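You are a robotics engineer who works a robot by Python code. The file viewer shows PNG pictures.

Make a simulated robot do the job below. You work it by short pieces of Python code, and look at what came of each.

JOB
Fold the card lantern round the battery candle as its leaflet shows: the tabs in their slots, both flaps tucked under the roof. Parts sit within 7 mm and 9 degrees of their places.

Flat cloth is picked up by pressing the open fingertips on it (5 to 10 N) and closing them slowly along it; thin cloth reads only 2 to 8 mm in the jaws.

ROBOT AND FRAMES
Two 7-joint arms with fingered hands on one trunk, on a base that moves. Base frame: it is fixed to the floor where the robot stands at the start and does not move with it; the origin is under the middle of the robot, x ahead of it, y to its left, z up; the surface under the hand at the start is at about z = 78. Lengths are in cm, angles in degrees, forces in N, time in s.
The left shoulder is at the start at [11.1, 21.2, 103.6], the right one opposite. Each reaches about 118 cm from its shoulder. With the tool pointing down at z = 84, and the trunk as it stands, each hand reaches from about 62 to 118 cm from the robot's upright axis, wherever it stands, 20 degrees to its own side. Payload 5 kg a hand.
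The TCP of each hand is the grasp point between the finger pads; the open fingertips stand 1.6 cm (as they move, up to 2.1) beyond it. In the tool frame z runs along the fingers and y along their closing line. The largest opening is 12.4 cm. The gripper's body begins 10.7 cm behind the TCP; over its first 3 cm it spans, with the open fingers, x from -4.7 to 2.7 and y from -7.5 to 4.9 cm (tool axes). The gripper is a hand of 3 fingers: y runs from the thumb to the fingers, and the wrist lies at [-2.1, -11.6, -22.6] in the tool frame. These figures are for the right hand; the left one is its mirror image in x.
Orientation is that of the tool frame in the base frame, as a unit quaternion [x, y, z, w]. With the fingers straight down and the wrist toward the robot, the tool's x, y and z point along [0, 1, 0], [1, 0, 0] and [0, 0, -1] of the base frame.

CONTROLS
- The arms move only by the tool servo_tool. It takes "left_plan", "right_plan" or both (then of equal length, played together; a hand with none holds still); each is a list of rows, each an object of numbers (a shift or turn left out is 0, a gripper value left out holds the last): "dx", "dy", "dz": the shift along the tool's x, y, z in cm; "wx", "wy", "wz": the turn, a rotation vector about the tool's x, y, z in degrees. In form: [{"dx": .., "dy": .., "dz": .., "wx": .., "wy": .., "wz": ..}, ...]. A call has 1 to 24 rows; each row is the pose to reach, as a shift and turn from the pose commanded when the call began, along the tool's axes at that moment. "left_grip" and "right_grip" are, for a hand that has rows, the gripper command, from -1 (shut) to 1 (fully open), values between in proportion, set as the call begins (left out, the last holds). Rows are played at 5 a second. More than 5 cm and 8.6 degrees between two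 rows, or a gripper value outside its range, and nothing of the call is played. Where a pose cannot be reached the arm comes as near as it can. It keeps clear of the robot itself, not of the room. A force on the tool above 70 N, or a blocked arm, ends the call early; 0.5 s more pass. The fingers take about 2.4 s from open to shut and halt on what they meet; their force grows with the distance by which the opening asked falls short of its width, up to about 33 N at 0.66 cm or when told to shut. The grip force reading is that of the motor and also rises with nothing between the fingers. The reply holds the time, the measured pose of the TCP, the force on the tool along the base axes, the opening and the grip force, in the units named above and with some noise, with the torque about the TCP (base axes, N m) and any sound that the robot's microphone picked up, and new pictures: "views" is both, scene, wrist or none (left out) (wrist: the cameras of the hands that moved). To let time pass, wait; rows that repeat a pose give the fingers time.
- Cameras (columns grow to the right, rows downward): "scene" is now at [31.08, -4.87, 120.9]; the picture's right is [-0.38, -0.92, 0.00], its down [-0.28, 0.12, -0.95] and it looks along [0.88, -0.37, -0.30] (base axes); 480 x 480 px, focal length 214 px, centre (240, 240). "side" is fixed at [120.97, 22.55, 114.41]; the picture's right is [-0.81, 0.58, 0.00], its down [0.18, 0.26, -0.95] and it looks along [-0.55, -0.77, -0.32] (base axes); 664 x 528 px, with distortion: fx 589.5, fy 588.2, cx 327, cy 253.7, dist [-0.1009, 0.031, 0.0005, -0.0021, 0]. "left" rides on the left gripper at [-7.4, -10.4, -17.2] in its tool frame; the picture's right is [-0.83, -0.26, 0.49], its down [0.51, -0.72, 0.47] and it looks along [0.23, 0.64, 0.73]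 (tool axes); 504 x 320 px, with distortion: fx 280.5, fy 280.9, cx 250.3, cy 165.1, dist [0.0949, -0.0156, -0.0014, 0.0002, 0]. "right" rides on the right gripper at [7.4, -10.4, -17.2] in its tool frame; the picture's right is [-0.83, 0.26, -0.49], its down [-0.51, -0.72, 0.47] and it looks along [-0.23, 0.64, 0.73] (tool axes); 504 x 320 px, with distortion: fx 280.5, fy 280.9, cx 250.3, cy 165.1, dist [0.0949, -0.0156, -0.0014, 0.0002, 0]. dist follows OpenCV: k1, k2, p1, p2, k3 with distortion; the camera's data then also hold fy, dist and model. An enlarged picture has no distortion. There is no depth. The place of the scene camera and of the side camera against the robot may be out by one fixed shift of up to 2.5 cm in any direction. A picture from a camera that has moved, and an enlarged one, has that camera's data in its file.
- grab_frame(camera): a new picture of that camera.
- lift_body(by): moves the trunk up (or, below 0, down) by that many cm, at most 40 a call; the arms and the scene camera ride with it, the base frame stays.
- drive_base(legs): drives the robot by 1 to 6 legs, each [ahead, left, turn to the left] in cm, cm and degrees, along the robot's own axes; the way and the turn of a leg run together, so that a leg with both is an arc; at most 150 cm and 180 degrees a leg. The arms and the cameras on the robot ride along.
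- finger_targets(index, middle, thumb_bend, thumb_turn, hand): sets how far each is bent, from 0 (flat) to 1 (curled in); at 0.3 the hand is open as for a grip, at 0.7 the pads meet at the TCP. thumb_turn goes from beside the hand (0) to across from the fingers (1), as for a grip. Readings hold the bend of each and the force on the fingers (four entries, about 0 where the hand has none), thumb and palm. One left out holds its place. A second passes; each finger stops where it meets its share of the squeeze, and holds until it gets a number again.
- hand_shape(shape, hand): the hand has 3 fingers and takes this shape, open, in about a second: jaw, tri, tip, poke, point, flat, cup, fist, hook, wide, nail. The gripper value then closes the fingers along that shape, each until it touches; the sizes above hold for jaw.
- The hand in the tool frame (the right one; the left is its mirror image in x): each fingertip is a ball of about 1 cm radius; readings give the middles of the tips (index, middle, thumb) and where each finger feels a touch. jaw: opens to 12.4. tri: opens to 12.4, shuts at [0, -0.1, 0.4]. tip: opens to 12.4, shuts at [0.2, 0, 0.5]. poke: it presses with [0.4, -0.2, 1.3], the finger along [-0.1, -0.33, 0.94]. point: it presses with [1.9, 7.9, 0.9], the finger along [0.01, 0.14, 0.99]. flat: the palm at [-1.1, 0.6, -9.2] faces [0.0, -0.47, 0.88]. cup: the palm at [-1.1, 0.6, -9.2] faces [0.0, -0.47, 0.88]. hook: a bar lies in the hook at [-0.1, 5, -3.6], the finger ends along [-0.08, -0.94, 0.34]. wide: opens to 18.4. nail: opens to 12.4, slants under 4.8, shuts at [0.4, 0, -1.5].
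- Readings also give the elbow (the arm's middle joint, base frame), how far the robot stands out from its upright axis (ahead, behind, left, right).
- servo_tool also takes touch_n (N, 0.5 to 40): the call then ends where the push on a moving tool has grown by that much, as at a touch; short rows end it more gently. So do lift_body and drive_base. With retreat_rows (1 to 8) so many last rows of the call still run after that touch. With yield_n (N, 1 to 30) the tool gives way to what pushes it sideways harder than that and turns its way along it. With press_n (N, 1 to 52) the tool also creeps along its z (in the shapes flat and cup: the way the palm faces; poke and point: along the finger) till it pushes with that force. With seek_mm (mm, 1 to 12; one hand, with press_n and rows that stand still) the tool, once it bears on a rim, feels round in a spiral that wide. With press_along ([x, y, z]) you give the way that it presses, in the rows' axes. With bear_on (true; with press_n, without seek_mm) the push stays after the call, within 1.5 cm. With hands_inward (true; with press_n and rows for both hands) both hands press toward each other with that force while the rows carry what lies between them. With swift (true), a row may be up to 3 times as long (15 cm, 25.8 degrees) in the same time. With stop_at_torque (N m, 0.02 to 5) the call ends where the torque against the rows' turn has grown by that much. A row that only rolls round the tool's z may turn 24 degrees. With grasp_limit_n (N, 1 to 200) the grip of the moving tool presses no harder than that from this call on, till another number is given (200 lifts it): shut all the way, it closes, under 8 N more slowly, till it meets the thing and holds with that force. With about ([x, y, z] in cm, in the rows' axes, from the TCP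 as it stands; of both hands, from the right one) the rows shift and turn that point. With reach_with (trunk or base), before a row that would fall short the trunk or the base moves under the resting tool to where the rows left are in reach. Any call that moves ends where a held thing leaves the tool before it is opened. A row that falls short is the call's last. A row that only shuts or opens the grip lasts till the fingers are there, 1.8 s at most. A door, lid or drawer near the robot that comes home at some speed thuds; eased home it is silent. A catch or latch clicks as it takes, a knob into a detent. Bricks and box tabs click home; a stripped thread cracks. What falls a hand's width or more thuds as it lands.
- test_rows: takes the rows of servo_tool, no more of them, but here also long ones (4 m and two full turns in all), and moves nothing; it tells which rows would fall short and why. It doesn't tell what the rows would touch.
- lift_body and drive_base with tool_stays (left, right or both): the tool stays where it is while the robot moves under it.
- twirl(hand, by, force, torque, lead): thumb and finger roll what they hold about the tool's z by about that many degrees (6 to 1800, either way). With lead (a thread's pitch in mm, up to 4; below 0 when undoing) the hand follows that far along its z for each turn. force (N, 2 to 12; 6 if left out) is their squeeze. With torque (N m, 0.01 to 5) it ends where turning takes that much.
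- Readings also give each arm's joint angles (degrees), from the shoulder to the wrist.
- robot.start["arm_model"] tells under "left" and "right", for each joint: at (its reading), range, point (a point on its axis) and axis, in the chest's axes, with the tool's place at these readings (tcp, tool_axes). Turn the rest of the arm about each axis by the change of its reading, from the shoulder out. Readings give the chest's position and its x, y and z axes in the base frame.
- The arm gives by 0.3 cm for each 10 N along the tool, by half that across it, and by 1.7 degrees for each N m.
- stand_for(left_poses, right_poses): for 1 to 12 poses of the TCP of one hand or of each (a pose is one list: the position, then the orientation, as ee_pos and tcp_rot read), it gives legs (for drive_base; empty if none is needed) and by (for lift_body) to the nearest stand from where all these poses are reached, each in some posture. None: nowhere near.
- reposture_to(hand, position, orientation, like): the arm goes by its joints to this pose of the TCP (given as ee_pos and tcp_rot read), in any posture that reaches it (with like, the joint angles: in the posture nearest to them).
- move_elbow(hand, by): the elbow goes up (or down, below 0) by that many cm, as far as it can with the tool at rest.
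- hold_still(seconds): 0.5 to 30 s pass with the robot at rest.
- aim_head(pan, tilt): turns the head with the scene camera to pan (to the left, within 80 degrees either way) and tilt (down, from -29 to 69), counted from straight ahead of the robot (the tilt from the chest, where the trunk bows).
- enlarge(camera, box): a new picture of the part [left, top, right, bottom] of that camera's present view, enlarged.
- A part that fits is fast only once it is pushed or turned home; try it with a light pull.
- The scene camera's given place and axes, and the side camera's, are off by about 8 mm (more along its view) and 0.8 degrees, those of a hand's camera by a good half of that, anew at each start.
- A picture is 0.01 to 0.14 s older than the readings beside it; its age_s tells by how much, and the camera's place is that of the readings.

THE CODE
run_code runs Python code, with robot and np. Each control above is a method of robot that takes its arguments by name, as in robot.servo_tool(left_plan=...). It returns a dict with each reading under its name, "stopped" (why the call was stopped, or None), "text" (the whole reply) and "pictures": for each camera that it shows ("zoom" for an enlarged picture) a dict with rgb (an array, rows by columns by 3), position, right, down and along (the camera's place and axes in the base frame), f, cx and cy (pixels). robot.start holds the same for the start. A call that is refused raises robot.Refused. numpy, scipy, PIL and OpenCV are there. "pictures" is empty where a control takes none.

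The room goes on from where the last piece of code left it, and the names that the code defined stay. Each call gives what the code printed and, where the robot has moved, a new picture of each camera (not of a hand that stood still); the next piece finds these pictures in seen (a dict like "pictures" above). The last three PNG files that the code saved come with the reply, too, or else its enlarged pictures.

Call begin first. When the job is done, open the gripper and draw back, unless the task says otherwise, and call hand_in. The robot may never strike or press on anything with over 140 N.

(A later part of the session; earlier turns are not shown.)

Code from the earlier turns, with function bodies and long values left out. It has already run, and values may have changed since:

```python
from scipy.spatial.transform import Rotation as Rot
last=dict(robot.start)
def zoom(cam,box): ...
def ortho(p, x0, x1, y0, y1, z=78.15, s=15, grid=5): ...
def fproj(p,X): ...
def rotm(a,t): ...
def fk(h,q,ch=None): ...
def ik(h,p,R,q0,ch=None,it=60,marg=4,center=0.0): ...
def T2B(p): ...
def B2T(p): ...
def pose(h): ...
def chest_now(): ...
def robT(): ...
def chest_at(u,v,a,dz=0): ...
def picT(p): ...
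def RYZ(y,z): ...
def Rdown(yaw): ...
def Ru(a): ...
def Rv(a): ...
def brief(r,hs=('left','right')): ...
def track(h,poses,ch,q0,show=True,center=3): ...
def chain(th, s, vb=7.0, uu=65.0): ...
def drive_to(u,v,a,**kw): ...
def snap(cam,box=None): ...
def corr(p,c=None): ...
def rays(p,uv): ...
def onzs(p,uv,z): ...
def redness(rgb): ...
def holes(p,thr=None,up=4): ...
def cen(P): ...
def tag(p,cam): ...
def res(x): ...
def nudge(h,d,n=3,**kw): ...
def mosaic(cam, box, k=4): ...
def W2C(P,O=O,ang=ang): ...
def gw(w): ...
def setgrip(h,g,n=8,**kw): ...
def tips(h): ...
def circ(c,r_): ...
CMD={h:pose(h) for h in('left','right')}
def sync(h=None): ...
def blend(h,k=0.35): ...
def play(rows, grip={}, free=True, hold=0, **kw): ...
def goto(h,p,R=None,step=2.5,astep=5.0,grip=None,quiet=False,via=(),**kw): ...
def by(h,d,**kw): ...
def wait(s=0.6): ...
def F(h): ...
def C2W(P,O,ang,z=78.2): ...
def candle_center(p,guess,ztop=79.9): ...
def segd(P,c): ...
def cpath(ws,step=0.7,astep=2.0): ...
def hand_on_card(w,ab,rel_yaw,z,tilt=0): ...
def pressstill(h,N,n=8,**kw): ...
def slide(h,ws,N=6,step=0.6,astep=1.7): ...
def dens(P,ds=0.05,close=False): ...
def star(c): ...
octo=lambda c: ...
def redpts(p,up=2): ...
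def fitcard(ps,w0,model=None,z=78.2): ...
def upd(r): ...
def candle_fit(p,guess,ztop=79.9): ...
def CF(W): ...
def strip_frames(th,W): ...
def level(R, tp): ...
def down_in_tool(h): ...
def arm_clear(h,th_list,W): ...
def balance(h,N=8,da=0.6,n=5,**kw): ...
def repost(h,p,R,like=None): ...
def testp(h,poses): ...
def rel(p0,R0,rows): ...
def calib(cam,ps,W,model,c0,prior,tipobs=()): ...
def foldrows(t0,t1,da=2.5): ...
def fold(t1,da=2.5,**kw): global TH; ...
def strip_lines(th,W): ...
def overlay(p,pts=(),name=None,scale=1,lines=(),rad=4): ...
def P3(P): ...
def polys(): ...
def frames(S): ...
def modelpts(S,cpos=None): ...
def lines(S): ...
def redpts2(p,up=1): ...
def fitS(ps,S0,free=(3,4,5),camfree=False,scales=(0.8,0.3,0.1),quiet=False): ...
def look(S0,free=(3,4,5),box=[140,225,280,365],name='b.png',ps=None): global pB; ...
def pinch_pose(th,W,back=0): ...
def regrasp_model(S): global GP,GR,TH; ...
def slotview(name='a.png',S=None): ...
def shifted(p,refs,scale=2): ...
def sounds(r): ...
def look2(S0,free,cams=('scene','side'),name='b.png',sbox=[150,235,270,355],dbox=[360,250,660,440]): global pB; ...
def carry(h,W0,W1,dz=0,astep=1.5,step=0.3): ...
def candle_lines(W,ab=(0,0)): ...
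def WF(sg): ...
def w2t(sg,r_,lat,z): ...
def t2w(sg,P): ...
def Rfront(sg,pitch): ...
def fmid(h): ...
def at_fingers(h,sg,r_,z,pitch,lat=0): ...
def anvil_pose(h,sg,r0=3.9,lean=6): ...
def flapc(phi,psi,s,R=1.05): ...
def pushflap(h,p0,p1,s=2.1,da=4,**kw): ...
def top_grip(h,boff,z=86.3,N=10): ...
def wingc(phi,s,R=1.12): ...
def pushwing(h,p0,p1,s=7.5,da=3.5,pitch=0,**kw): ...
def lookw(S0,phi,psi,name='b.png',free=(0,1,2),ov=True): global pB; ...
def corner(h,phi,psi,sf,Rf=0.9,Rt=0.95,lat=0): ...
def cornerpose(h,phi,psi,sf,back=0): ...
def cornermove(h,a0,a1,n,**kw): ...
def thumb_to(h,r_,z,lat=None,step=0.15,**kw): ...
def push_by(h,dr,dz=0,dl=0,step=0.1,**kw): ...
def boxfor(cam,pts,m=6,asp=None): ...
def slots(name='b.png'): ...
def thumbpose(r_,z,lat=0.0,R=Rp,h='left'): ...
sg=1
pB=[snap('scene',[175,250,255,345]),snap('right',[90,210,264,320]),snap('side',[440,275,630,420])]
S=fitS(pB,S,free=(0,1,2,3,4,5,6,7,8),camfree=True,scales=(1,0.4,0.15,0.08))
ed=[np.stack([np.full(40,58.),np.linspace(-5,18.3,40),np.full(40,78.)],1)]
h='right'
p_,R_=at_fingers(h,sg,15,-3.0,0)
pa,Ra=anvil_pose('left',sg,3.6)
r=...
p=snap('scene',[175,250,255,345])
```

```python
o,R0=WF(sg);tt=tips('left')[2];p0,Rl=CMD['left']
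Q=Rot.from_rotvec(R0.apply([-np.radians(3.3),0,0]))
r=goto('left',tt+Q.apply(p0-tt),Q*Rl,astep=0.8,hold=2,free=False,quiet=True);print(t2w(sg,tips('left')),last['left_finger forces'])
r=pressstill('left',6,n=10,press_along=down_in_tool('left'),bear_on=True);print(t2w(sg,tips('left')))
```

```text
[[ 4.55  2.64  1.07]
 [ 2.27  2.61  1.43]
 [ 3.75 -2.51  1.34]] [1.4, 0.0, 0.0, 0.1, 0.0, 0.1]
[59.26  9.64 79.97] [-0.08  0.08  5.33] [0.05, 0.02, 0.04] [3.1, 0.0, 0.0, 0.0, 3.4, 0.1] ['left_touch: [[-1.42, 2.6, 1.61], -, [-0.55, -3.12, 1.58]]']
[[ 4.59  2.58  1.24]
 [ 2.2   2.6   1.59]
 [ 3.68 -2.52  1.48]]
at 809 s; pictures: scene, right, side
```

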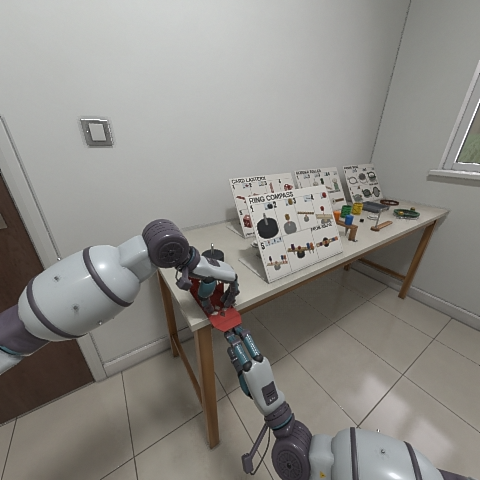

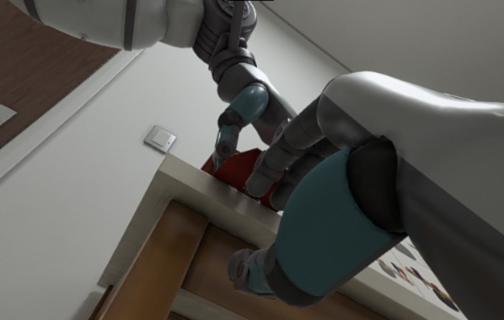

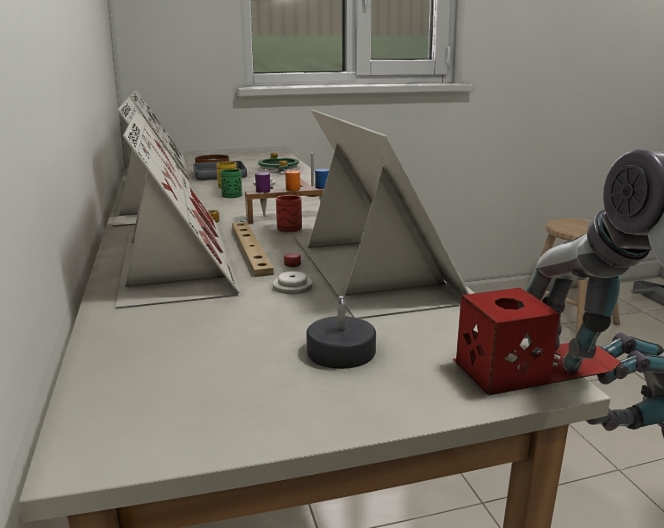

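```python
pB=[snap('scene',[175,250,255,345]),snap('left',[60,130,400,320]),snap('side',[440,275,630,420])]
S1=fitS(pB,S,free=(0,1,2,6,7),camfree=True,scales=(1,0.4,0.15,0.08))
overlay(pB[2],[],'c.png',1.5,lines(S))
```

```text
S [67.2  9.6 89.1 91.1 88.8 92.5 -0.5  0.9 90.9 91. ] inl 0.70 [ 0.03 -0.   -0.13  0.03  0.16 -0.1 ]
at 809 s; pictures: c.png
```

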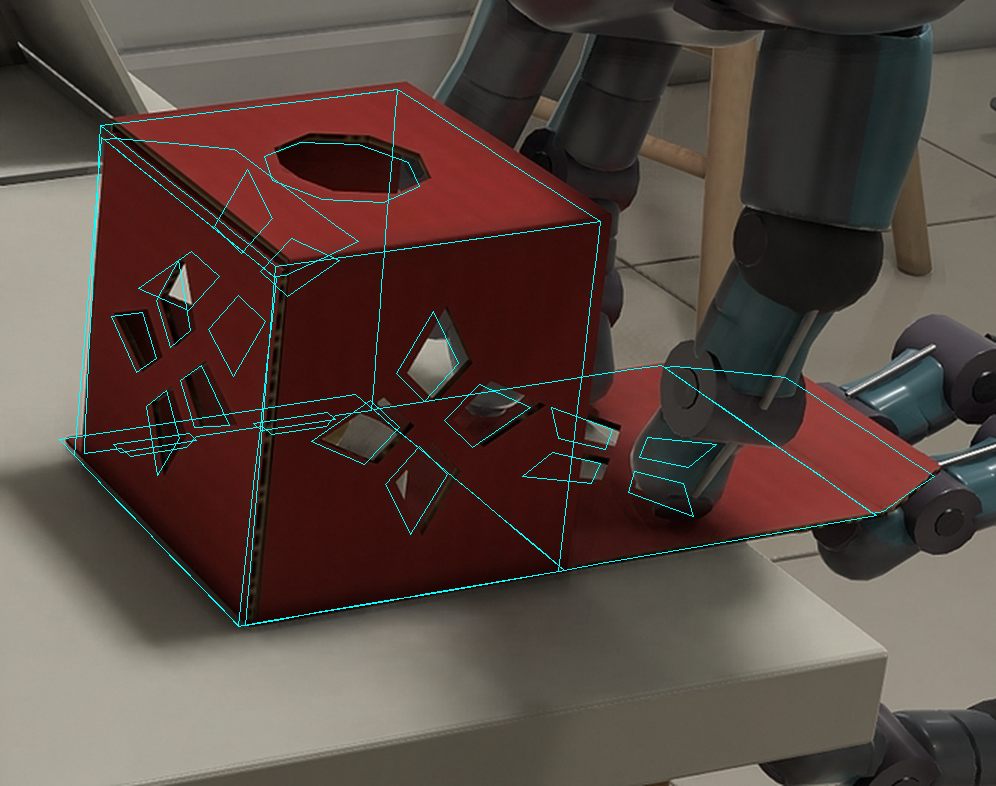

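```python
S[:3]=S1[:3];W=S[:3].copy()
VIEWS=[('scene',[175,250,265,350]),('left',[130,110,450,320]),('side',[440,275,650,420])]
r=goto('right',*at_fingers('right',sg,*flapc(0,-15,2.1),0),step=0.3,quiet=True,hold=2);print(t2w(sg,tips('right')),last['right_finger forces'])
pushflap('right',-15,25);print(F('left'),last['left_finger forces'])
pushflap('right',25,65);print(F('left'),last['left_finger forces'])
S1=lookw(S,0,68,'b.png',ov=True)
```

```text
[[10.7  -1.23 -1.52]
 [10.76  1.23 -1.54]
 [10.81 -0.35 -8.03]] [0.1, 1.4, 0.0, 0.0, 0.0, 0.0]
25 [11.02 -1.12 -0.03 11.08  1.34 -0.05] [-0.97 -0.03 -1.05] [0.0, 1.3, 0.0, 0.0, 0.0, 0.0] None []
[0.84 0.93 6.64] [5.6, 0.0, 0.0, 0.0, 0.0, 0.0]
65 [10.55 -1.17  1.47 10.67  1.27  1.6 ] [-1.54  0.05 -0.9 ] [1.7, 0.1, 0.0, 0.0, 0.0, 0.0] None []
[0.69 0.12 5.63] [5.6, 0.1, 0.1, 0.1, 0.0, 0.0]
S [67.3  9.5 88.6 91.1 88.8 92.5 -0.7 65.  90.9 91. ] inl 0.72 [-0.01 -0.04 -0.13 -0.01  0.2  -0.09]
at 817 s; pictures: scene, right, side, b.png
```

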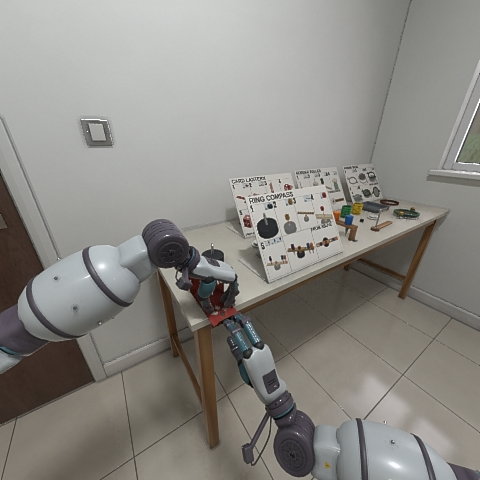

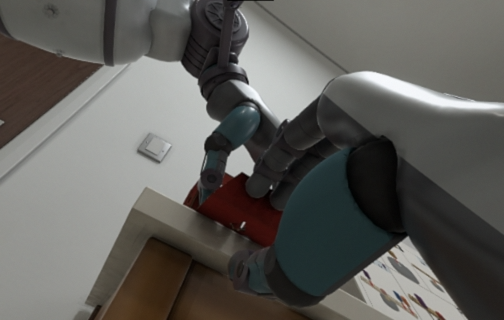

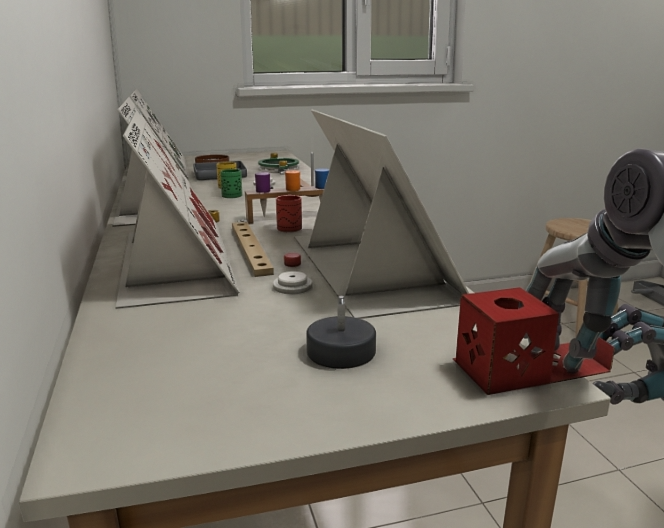

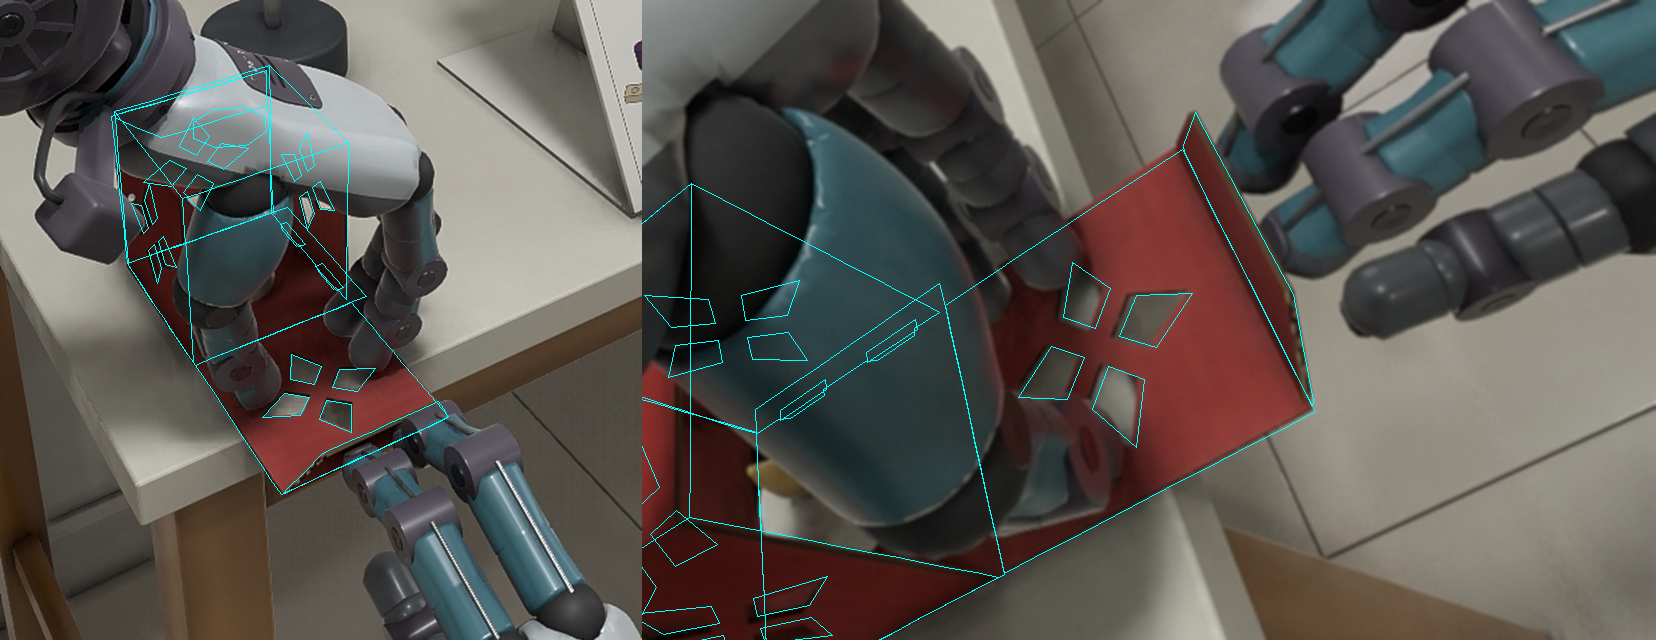

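```python
sync('left');tt=tips('left')[0];p0,Rl=CMD['left']
Q=Rot.from_rotvec(R0.apply([np.radians(1.3),0,0]))
r=goto('left',tt+Q.apply(p0-tt),Q*Rl,astep=0.5,hold=2,free=False,quiet=True);print(t2w(sg,tips('left')),last['left_finger forces'])
r=pressstill('left',8,n=8,press_along=down_in_tool('left'),bear_on=True)
pushflap('right',65,90);print(F('left'),last['left_finger forces'])
pushflap('right',90,106);print(F('left'),last['left_finger forces'])
S1=lookw(S,0,104,'b.png',ov=True)
```

```text
[[ 4.59  2.57  1.37]
 [ 2.22  2.48  1.64]
 [ 3.74 -2.62  1.36]] [0.9, 0.1, 0.1, 0.0, 7.4, 0.0]
[59.2   9.73 79.93] [-0.43  0.33  7.94] [0.19, -0.07, 0.04] [0.0, 0.0, 0.0, 0.0, 6.7, 0.0] ['left_touch: [-, -, [-0.49, -3.14, 1.56]]', 'right_touch: [[1.22, 3.47, 1.61], -, -]']
90 [ 9.96 -1.28  2.23  9.94  1.08  2.18] [-0.94 -0.28 -0.74] [1.0, 0.0, 0.0, 0.0, 0.0, 0.0] None []
[-0.11  0.68  8.45] [2.2, 0.1, 0.0, 0.0, 6.1, 0.0]
106 [ 9.14 -1.1   2.36  9.12  1.23  2.45] [-1.16 -0.49 -0.2 ] [0.0, 1.2, 0.0, 0.0, 0.1, 0.1] None []
[ 0.77 -0.12  8.83] [0.0, 0.0, 0.0, 0.0, 7.2, 0.0]
S [ 67.3   9.5  89.1  91.1  88.8  92.5  -1.2 104.9  90.9  91. ] inl 0.68 [-0.02 -0.01 -0.09  0.05  0.2  -0.08]
at 824 s; pictures: scene, right, side, b.png
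```

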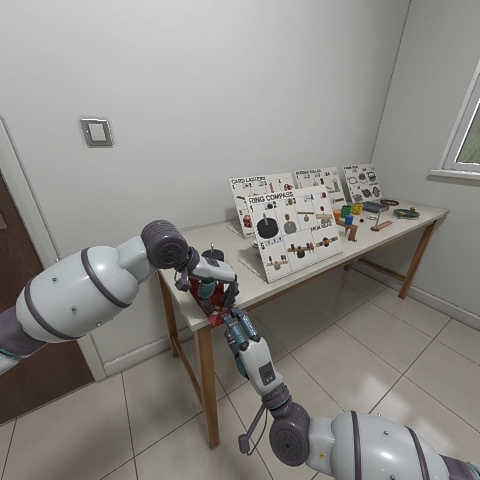

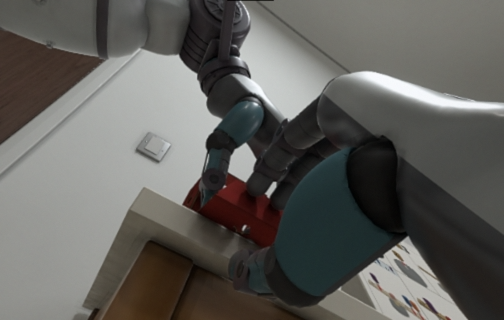

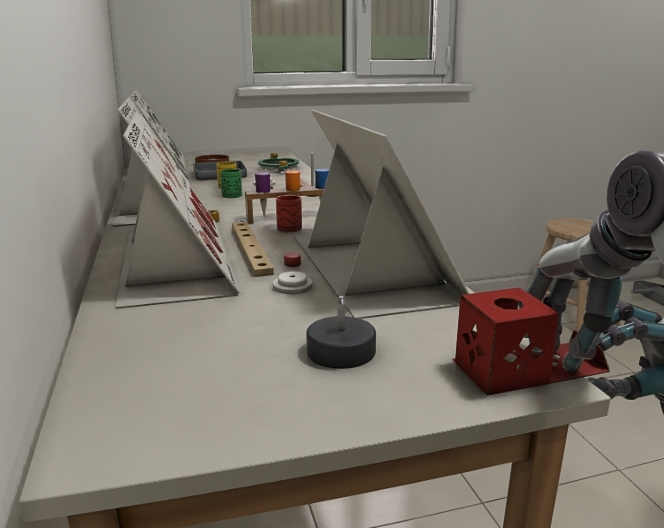

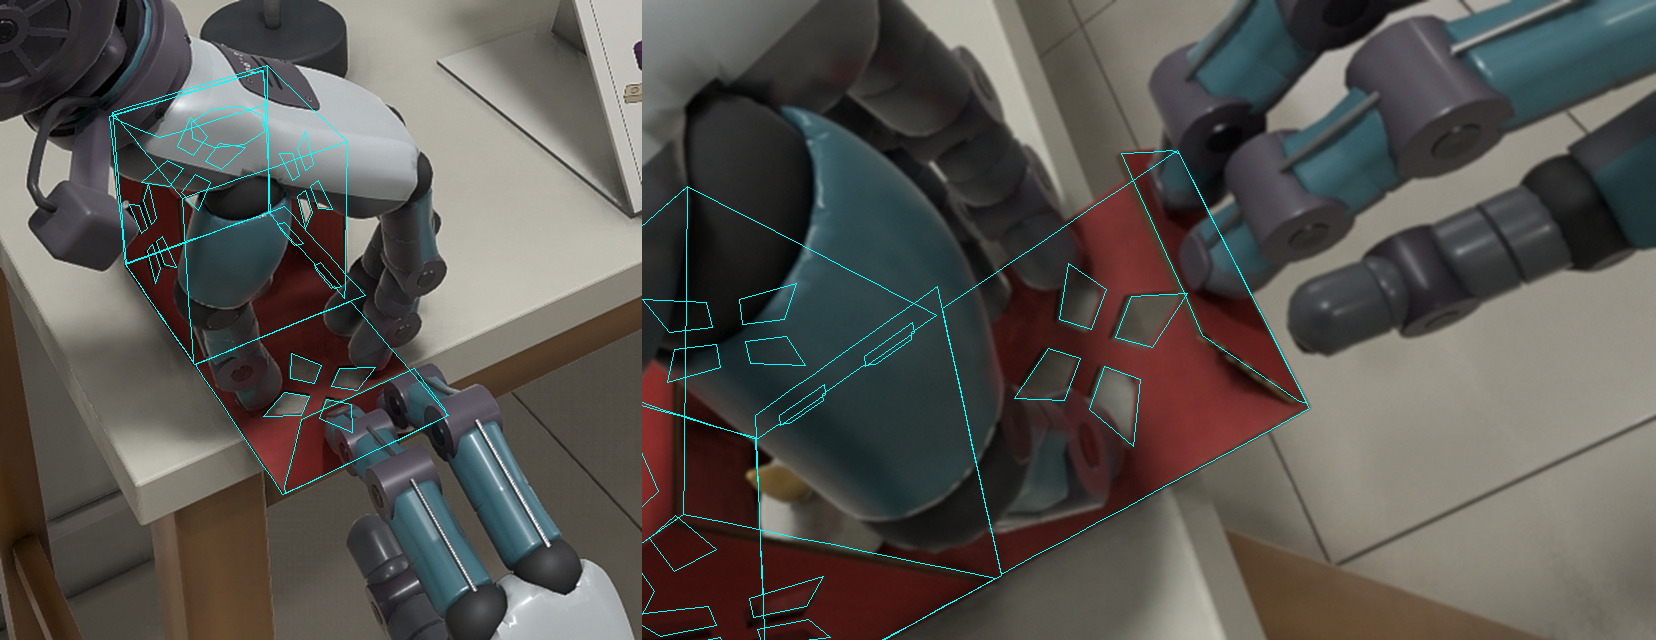

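```python
r=goto('right',*at_fingers('right',sg,13.5,1.8,0),step=0.5,quiet=True)
sync('left');r=by('left',[0,0,1.0],step=0.2,quiet=True);r=by('left',[-0.3,0,12.5],step=1.5,quiet=True)
S1=lookw(S,0,68,'b.png',ov=True);S=S1.copy();W=S[:3].copy()
r=top_grip('left',-0.6,z=86.1)
print(t2w(sg,tips('left')))
```

```text
S [67.4  9.1 91.2 91.1 88.8 92.5 -0.7 69.2 90.9 91. ] inl 0.80 [-0.15  0.06 -0.01  0.08  0.23 -0.01]
left T [67.63  8.64 85.94] y [ 0.02 -1.    0.  ] z [ 0. -0. -1.] F [0.6  0.11 0.9 ] w 7.57 ff [6.0, 4.0, 0.0, 0.0, 9.9, 0.0] 
   q [102.0, 40.2, -46.6, 98.3, 75.5, -79.9, -5.6] elb [61.36 59.92 89.43]
[[-0.94, 4.31, 0.48], [1.51, 4.48, 0.52], [0.01, -5.39, 0.43]]
[[-3.57  4.78  7.37]
 [-6.02  4.96  7.34]
 [-4.56 -4.92  7.39]]
at 841 s; pictures: scene, right, left, side, b.png
```

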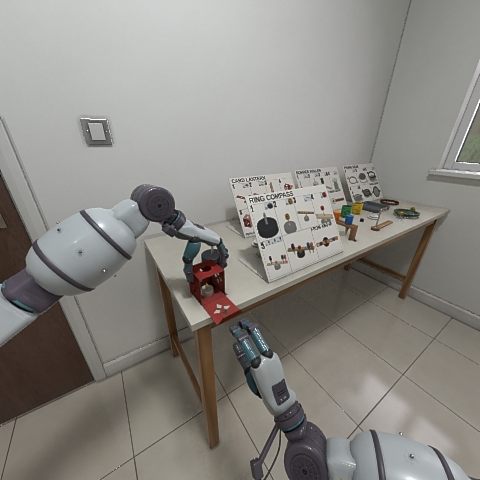

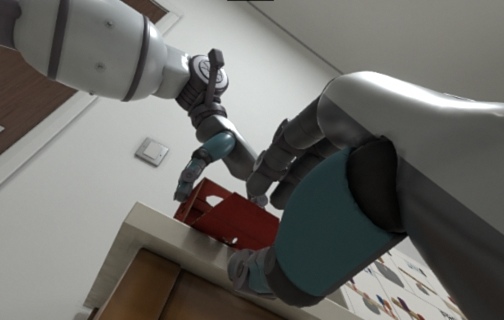

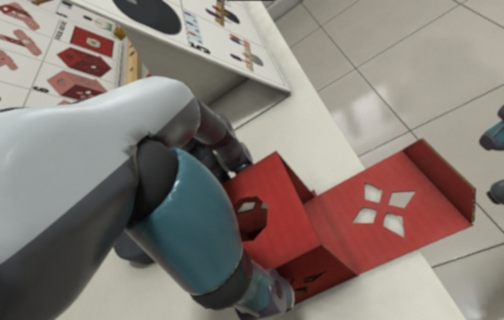

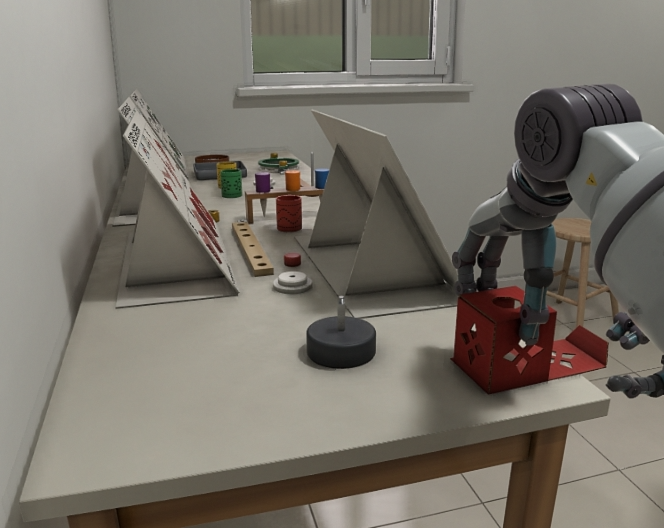

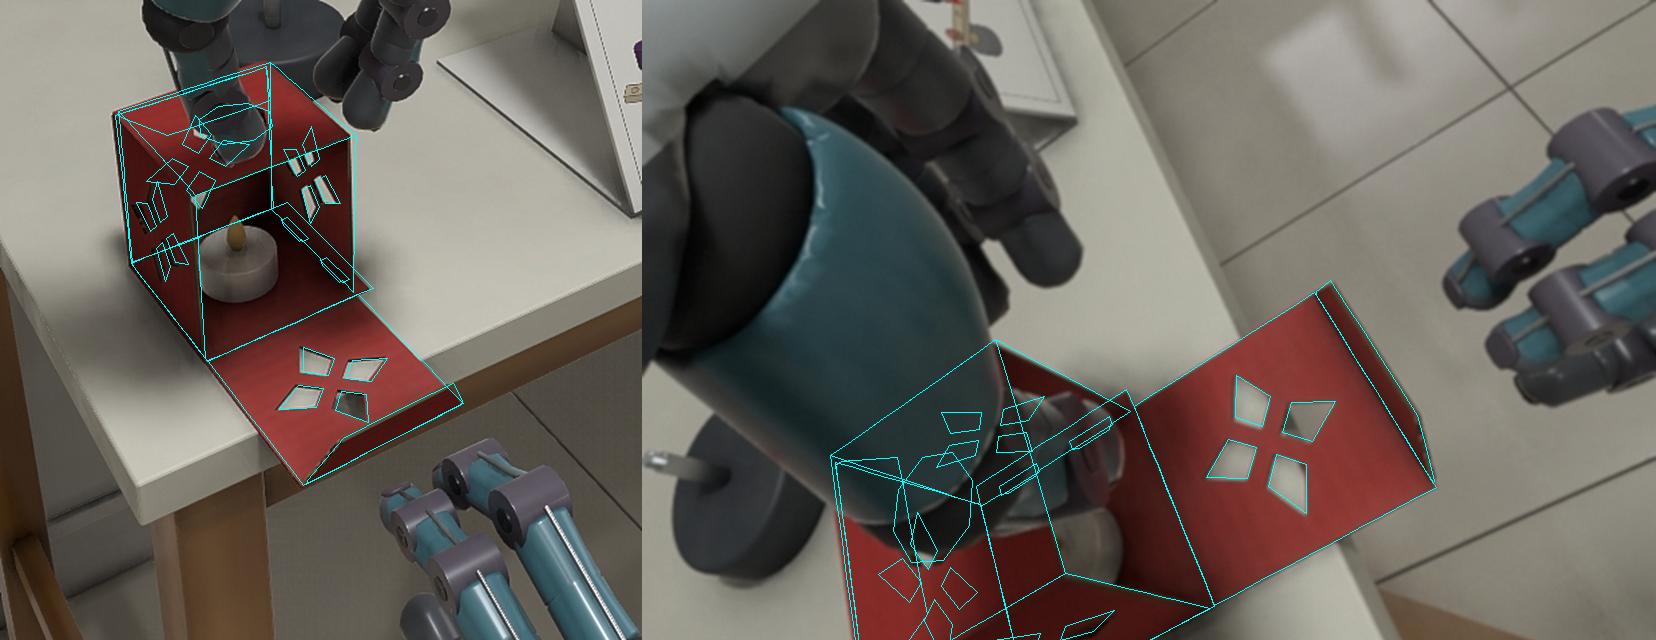

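```python
for i in range(4):
    if F('left')[2]>1.7:break
    r=by('left',[0,0,-0.08],step=0.05,free=False,hold=2,quiet=True);print(F('left'))
r=setgrip('right',gw(1.7),n=8)
VIEWS=[('scene',[175,250,265,350]),('left',[170,110,504,320]),('side',[440,275,650,420])]
S=lookw(S,0,69,None);W=S[:3].copy()
p=snap('scene',[185,255,235,305]);overlay(p,[],'a.png',2,lines(S)+candle_lines(W))
print(candle_fit(p,W[:2]),W,t2w(sg,[58,9,78]))
for ph in (0,15,30,40,45,50,60):
    for pit in (0,8):
        pp,RR=at_fingers('right',sg,*wingc(ph,7.5),pit);print(ph,pit,t2w(sg,pp+RR.apply(last['right_fingertips'][2]))[[0,2]],end=' | ')
    print()
```

```text
[0.02 0.07 0.13]
[-0.43  0.37  1.05]
[ 0.09 -0.45  1.65]
[ 0.06 -0.56  4.07]
S [67.3  9.2 91.4 91.1 88.8 92.5 -0.5 69.3 90.9 91. ] inl 0.82 [-0.11  0.02 -0.1   0.13  0.16 -0.03]
[65.92 10.2 ] [67.28  9.18 91.38] [ 5.   -0.04 -0.1 ]
0 0 [ 7.69 -4.95] | 0 8 [ 8.22 -4.88] | 
15 0 [ 7.72 -2.97] | 15 8 [ 8.25 -2.9 ] | 
30 0 [ 7.24 -1.04] | 30 8 [ 7.77 -0.98] | 
40 0 [6.65 0.14] | 40 8 [7.18 0.2 ] | 
45 0 [6.28 0.69] | 45 8 [6.81 0.75] | 
50 0 [5.86 1.2 ] | 50 8 [6.39 1.26] | 
60 0 [4.9  2.11] | 60 8 [5.44 2.17] |
at 847 s; pictures: scene, right, side, a.png
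```

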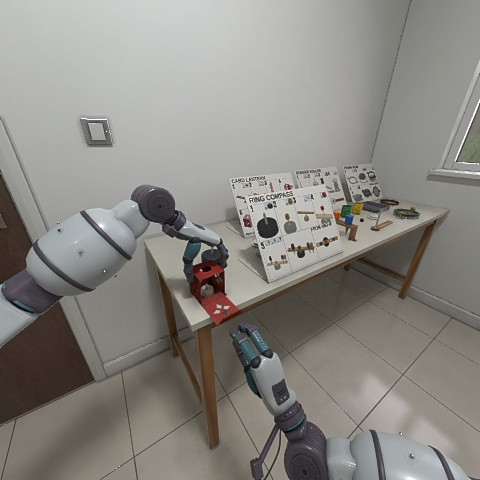

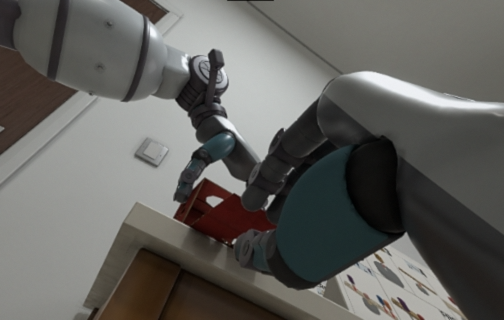

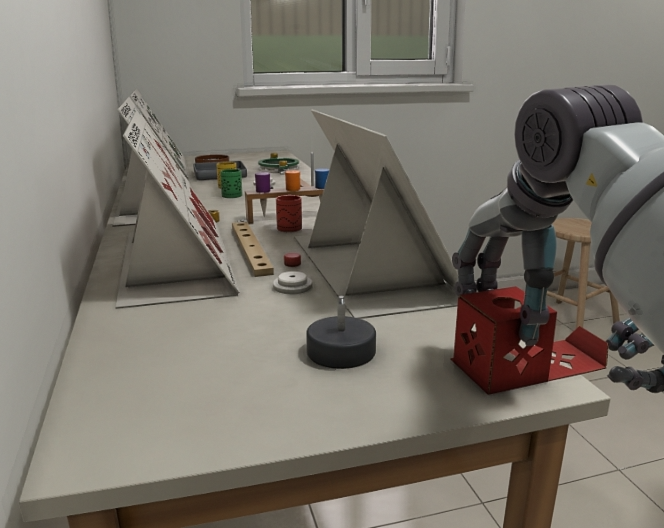

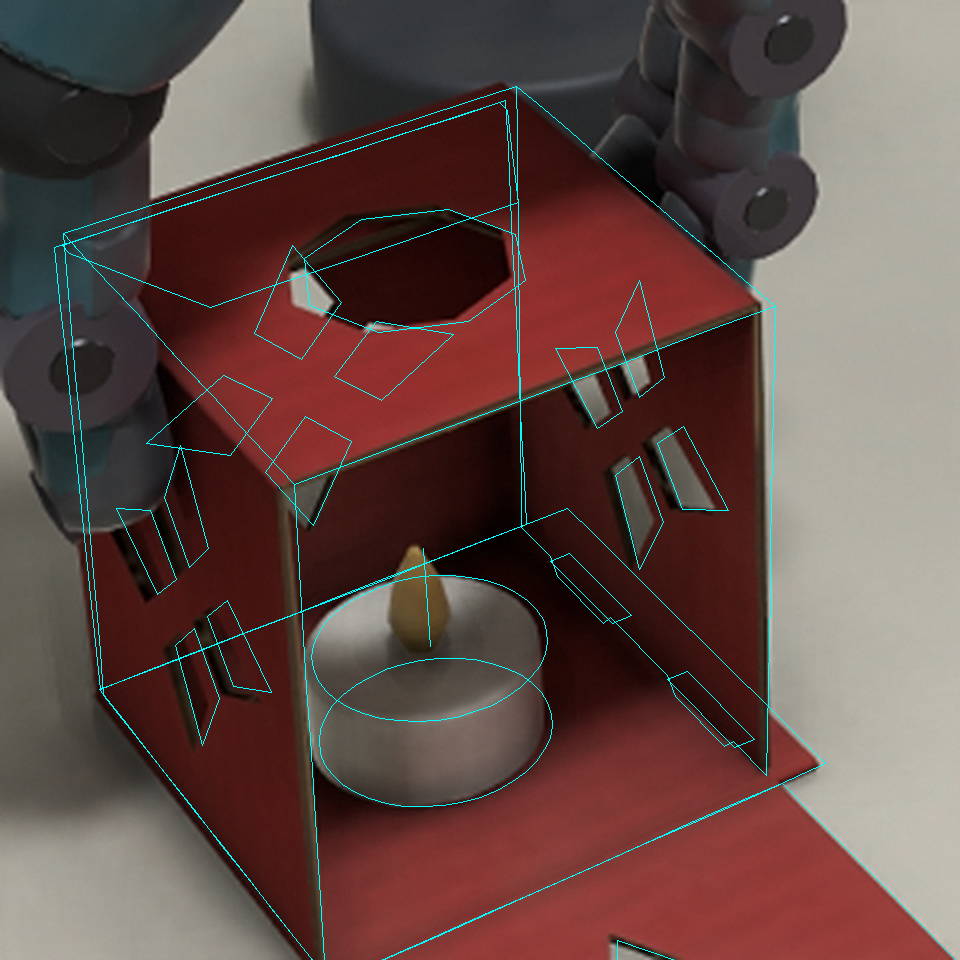

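```python
h='right'
r=goto(h,*at_fingers(h,sg,*wingc(-12,7.6),4),via=[at_fingers(h,sg,13,-2.9,4)],step=0.8,quiet=True,hold=2);print(t2w(sg,tips(h)),last[h+'_finger forces'])
pushwing(h,-12,25,s=7.6,pitch=4)
pushwing(h,25,55,s=7.6,pitch=4)
print(F('left'))
S1=lookw(S,55,69,'b.png')
```

```text
[[ 7.11 -1.23 -2.56]
 [ 7.14  1.12 -2.47]
 [ 7.47 -0.3  -6.22]] [0.0, 0.1, 0.0, 0.0, 0.0, 0.1]
25 [ 7.38 -1.11  2.15  7.39  1.42  2.2 ] [-0.3  -0.07 -0.22] [0.0, 0.6, 0.0, 0.0, 0.0, 0.0] None []
55 [ 5.2  -1.37  5.51  5.22  1.16  5.56] [-0.38  0.2  -0.33] [0.0, 0.3, 0.0, 0.1, 0.0, 0.0] None []
[-0.36 -0.13  3.36]
S [67.3  9.3 91.2 91.1 88.8 92.5 54.7 68.8 90.9 91. ] inl 0.78 [-0.03 -0.01 -0.12  0.05  0.11 -0.09]
at 856 s; pictures: scene, right, side, b.png
```

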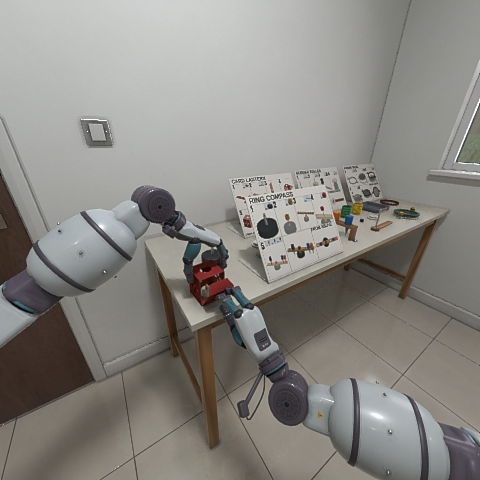

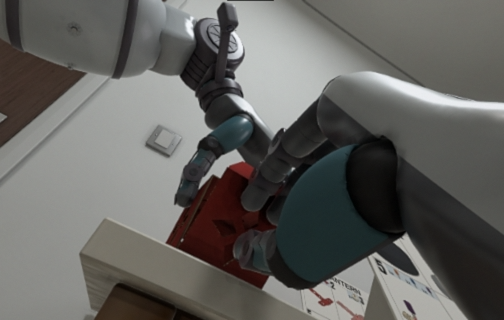

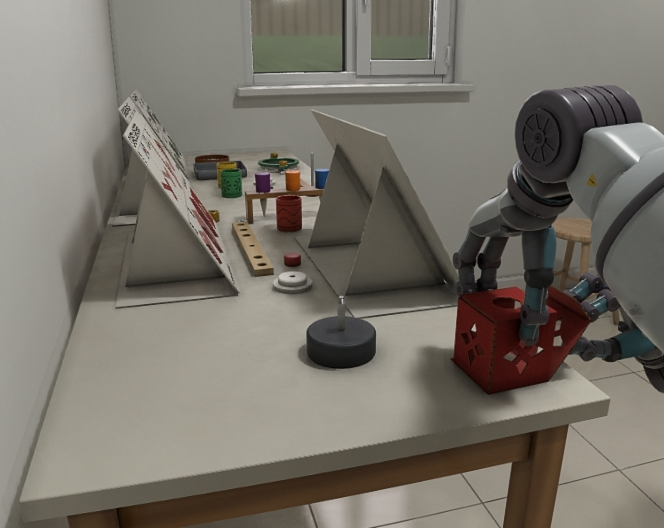

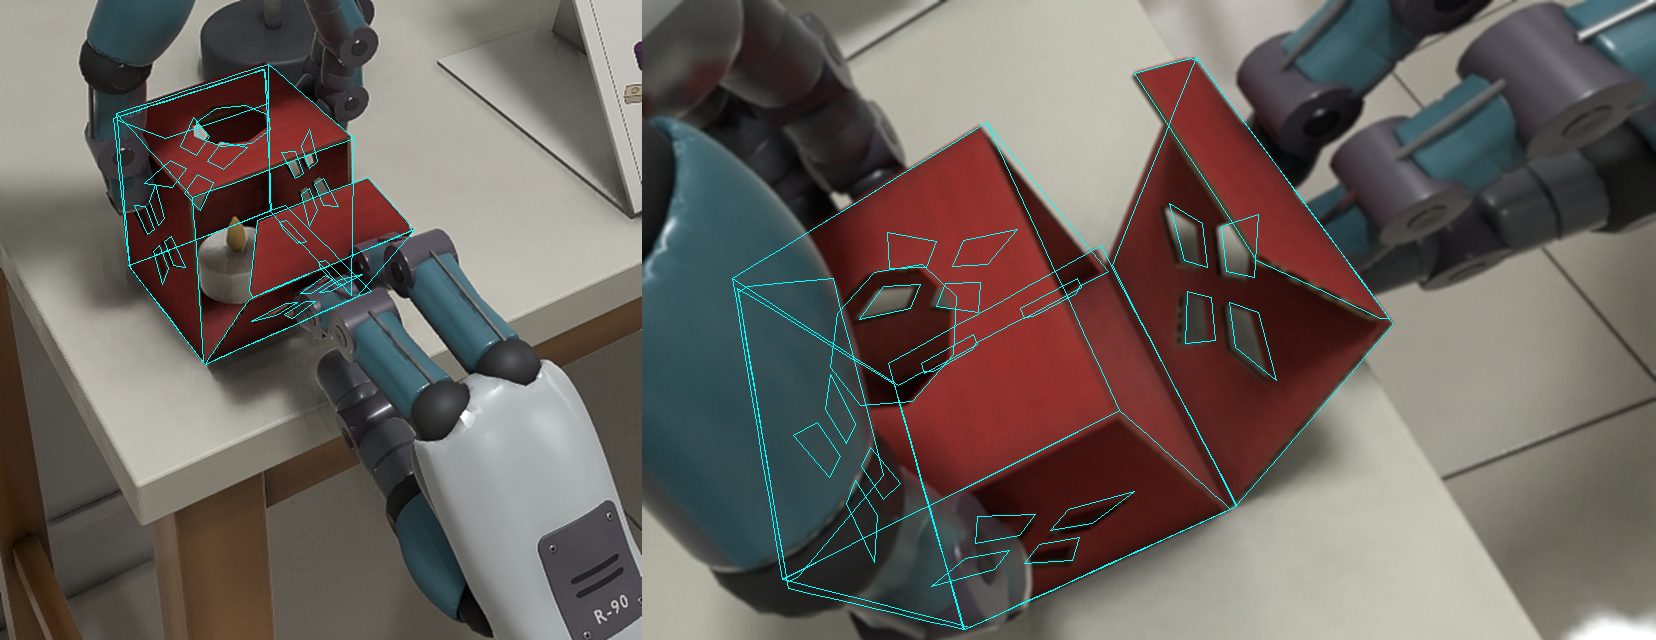

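```python
S[:3]=S1[:3];W=S[:3].copy()
pushwing(h,55,76,s=7.6,pitch=4)
pushwing(h,76,50,s=7.6,pitch=4,da=5)
r=goto(h,*at_fingers(h,sg,11.5,5.5,4),step=0.8,quiet=True,hold=3)
S1=lookw(S,45,69,'b.png')
for a in [(S1[6],S1[7],1.5),(54,88,1.4),(62,108,1.3),(69,108,1.2),(75.5,107,1.05)]:print(a,corner(h,*a))
ch=chest_now();ps=[cornerpose(h,*a) for a in [(S1[6],S1[7],1.5),(54,88,1.4),(62,108,1.3),(69,108,1.2),(75.5,107,1.05)]]
testp(h,[cornerpose(h,S1[6],S1[7],1.5,3)]+ps);out=track(h,ps,ch,last[h+'_joint angles'])
```

```text
76 [ 3.02 -1.17  7.04  2.99  1.08  7.18] [ 0.32  0.14 -0.02] [0.3, 0.0, 0.0, 0.1, 0.0, 0.1] None []
50 [ 5.66 -1.37  5.05  5.69  1.02  5.09] [-0.14 -0.08 -0.17] [0.0, 0.1, 0.0, 0.0, 0.1, 0.0] None []
S [67.3  9.3 91.2 91.1 88.8 92.5 44.7 69.  90.9 91. ] inl 0.78 [-0.03 -0.01 -0.1   0.06  0.15 -0.08]
(np.float64(44.69576631689602), np.float64(68.95469390183608), 1.5) (array([6.42, 7.87]), np.float64(-15.95926193036272), np.float64(6.799999999999919))
(54, 88, 1.4) (array([4.58, 8.63]), np.float64(-1.423652715937461), np.float64(6.569999999999924))
(62, 108, 1.3) (array([2.97, 8.81]), np.float64(9.328655804020434), np.float64(6.189999999999932))
(69, 108, 1.2) (array([1.97, 9.1 ]), np.float64(14.572569521665383), np.float64(6.149999999999933))
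(75.5, 107, 1.05) (array([1.1, 9.3]), np.float64(18.217068078806896), np.float64(6.099999999999934))
every row is in reach
right fingertips at the last pose, as now bent (base frame): [[61.7, -11.5, 87.3], [60.9, -13.8, 87.3], [60.2, -11.9, 83.7]]
[56.6  9.3 84. ] q [  85.   35.  -83.  103. -109.  -68.  147.] err 0.00 elb [  0. -14.  76.] wr [38.  7. 67.]
[58.   9.4 84.8] q [ 86.  38. -80. 111. -94. -52. 137.] err 0.00 elb [ -2. -16.  78.] wr [36.  7. 73.]
[59.3  9.4 85.1] q [ 84.  39. -73. 116. -78. -40. 123.] err 0.00 elb [ -3. -15.  78.] wr [35.  7. 77.]
[60.1  9.4 85.5] q [ 82.  38. -68. 117. -65. -34. 112.] err 0.00 elb [ -3. -15.  77.] wr [35.  7. 80.]
[60.9  9.4 85.8] q [ 82.  37. -66. 118. -55. -32. 102.] err 0.00 elb [ -3. -15.  77.] wr [36.  7. 82.]
at 862 s; pictures: scene, right, side, b.png
```

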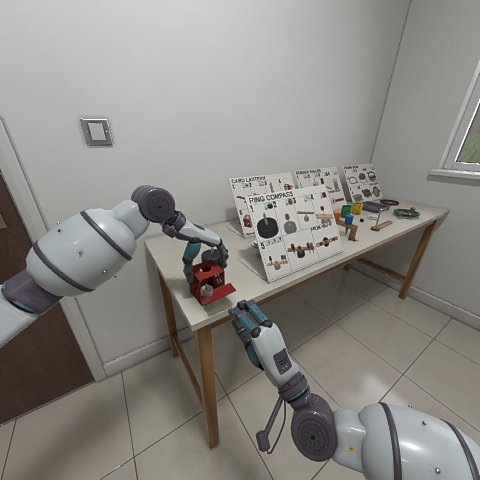

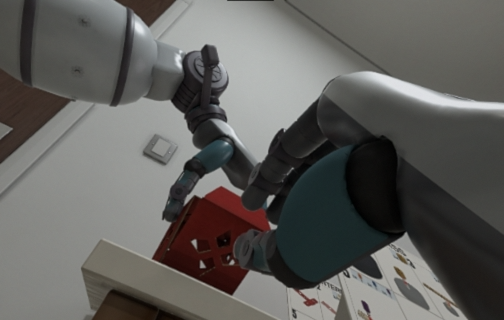

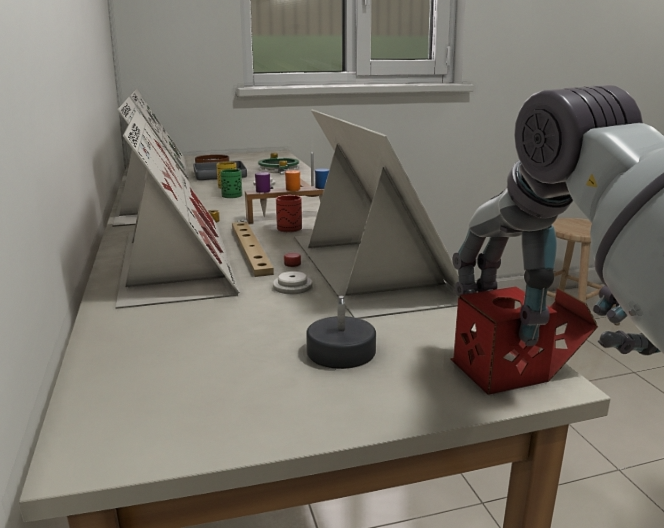

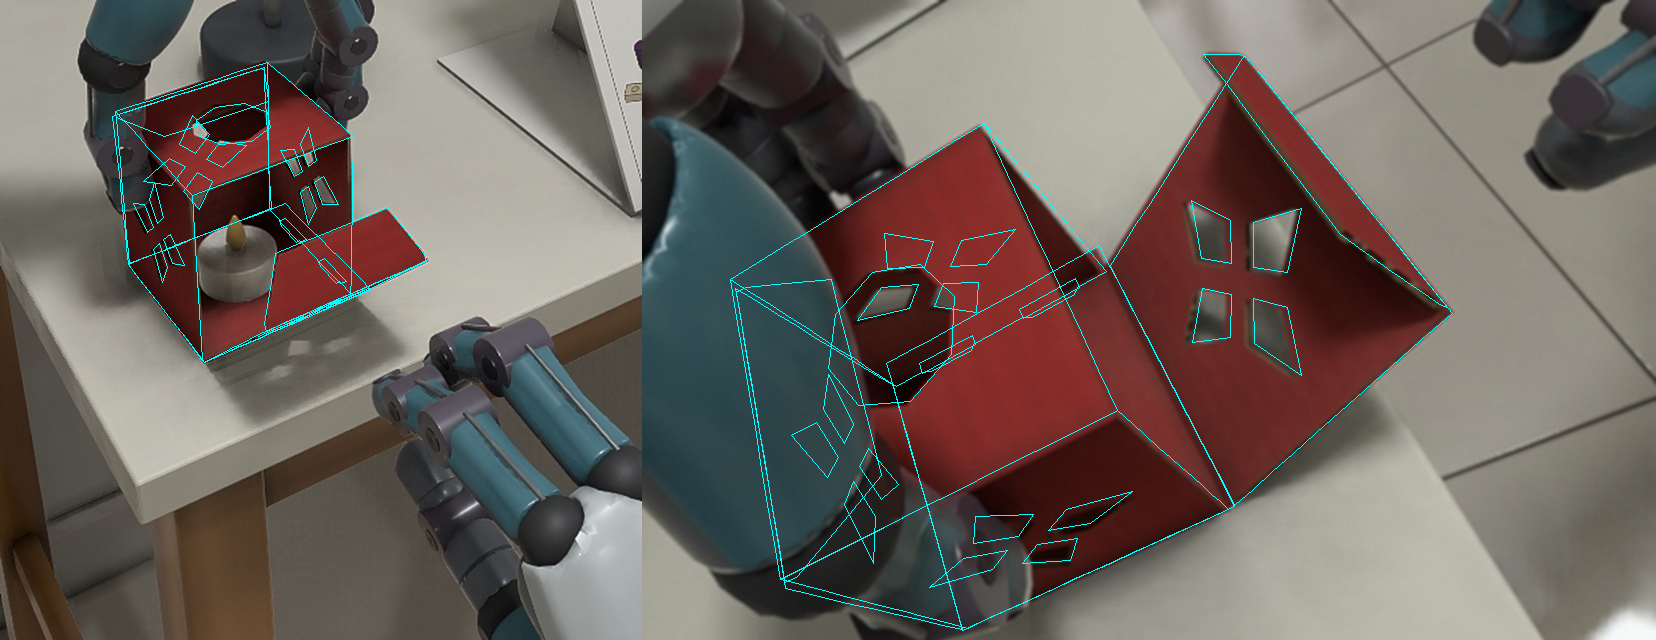

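```python
a0=(44.7,69,1.5)
r=goto(h,*cornerpose(h,*a0,back=3),step=1,astep=3,quiet=True)
r=goto(h,*cornerpose(h,*a0),step=0.3,quiet=True,hold=2);print(t2w(sg,tips(h)),last[h+'_finger forces'])
cornermove(h,a0,(54,88,1.4),12)
S1=lookw(S,54,88,'a.png')
cornermove(h,(54,88,1.4),(62,108,1.3),12)
S1=lookw(S,62,106,'b.png')
```

```text
[[ 6.47 -1.26  7.79]
 [ 6.5   1.13  7.82]
 [ 5.57 -0.33  4.04]] [0.0, 0.2, 0.0, 0.1, 0.0, 0.1]
[54.  88.   1.4] [4.44 8.62 4.53 8.66 4.56 4.79] [-0.64  0.23  1.2 ] [0.6, 1.6, 0.0, 0.1, 0.0, 0.0] None []
S [67.3  9.3 91.3 91.1 88.8 92.5 58.6 87.3 90.9 91. ] inl 0.74 [-0.01 -0.01 -0.09  0.04  0.13 -0.08]
[ 62.  108.    1.3] [3.07 8.92 3.1  8.97 3.83 5.16] [-2.82 -0.15  5.81] [3.2, 3.2, 0.0, 0.1, 0.1, 0.0] None []
S [ 67.2   9.2  91.2  91.1  88.8  92.5  67.1 110.9  90.9  91. ] inl 0.74 [-0.13 -0.04 -0.01 -0.01  0.05 -0.01]
at 873 s; pictures: scene, right, side, a.png, b.png
```

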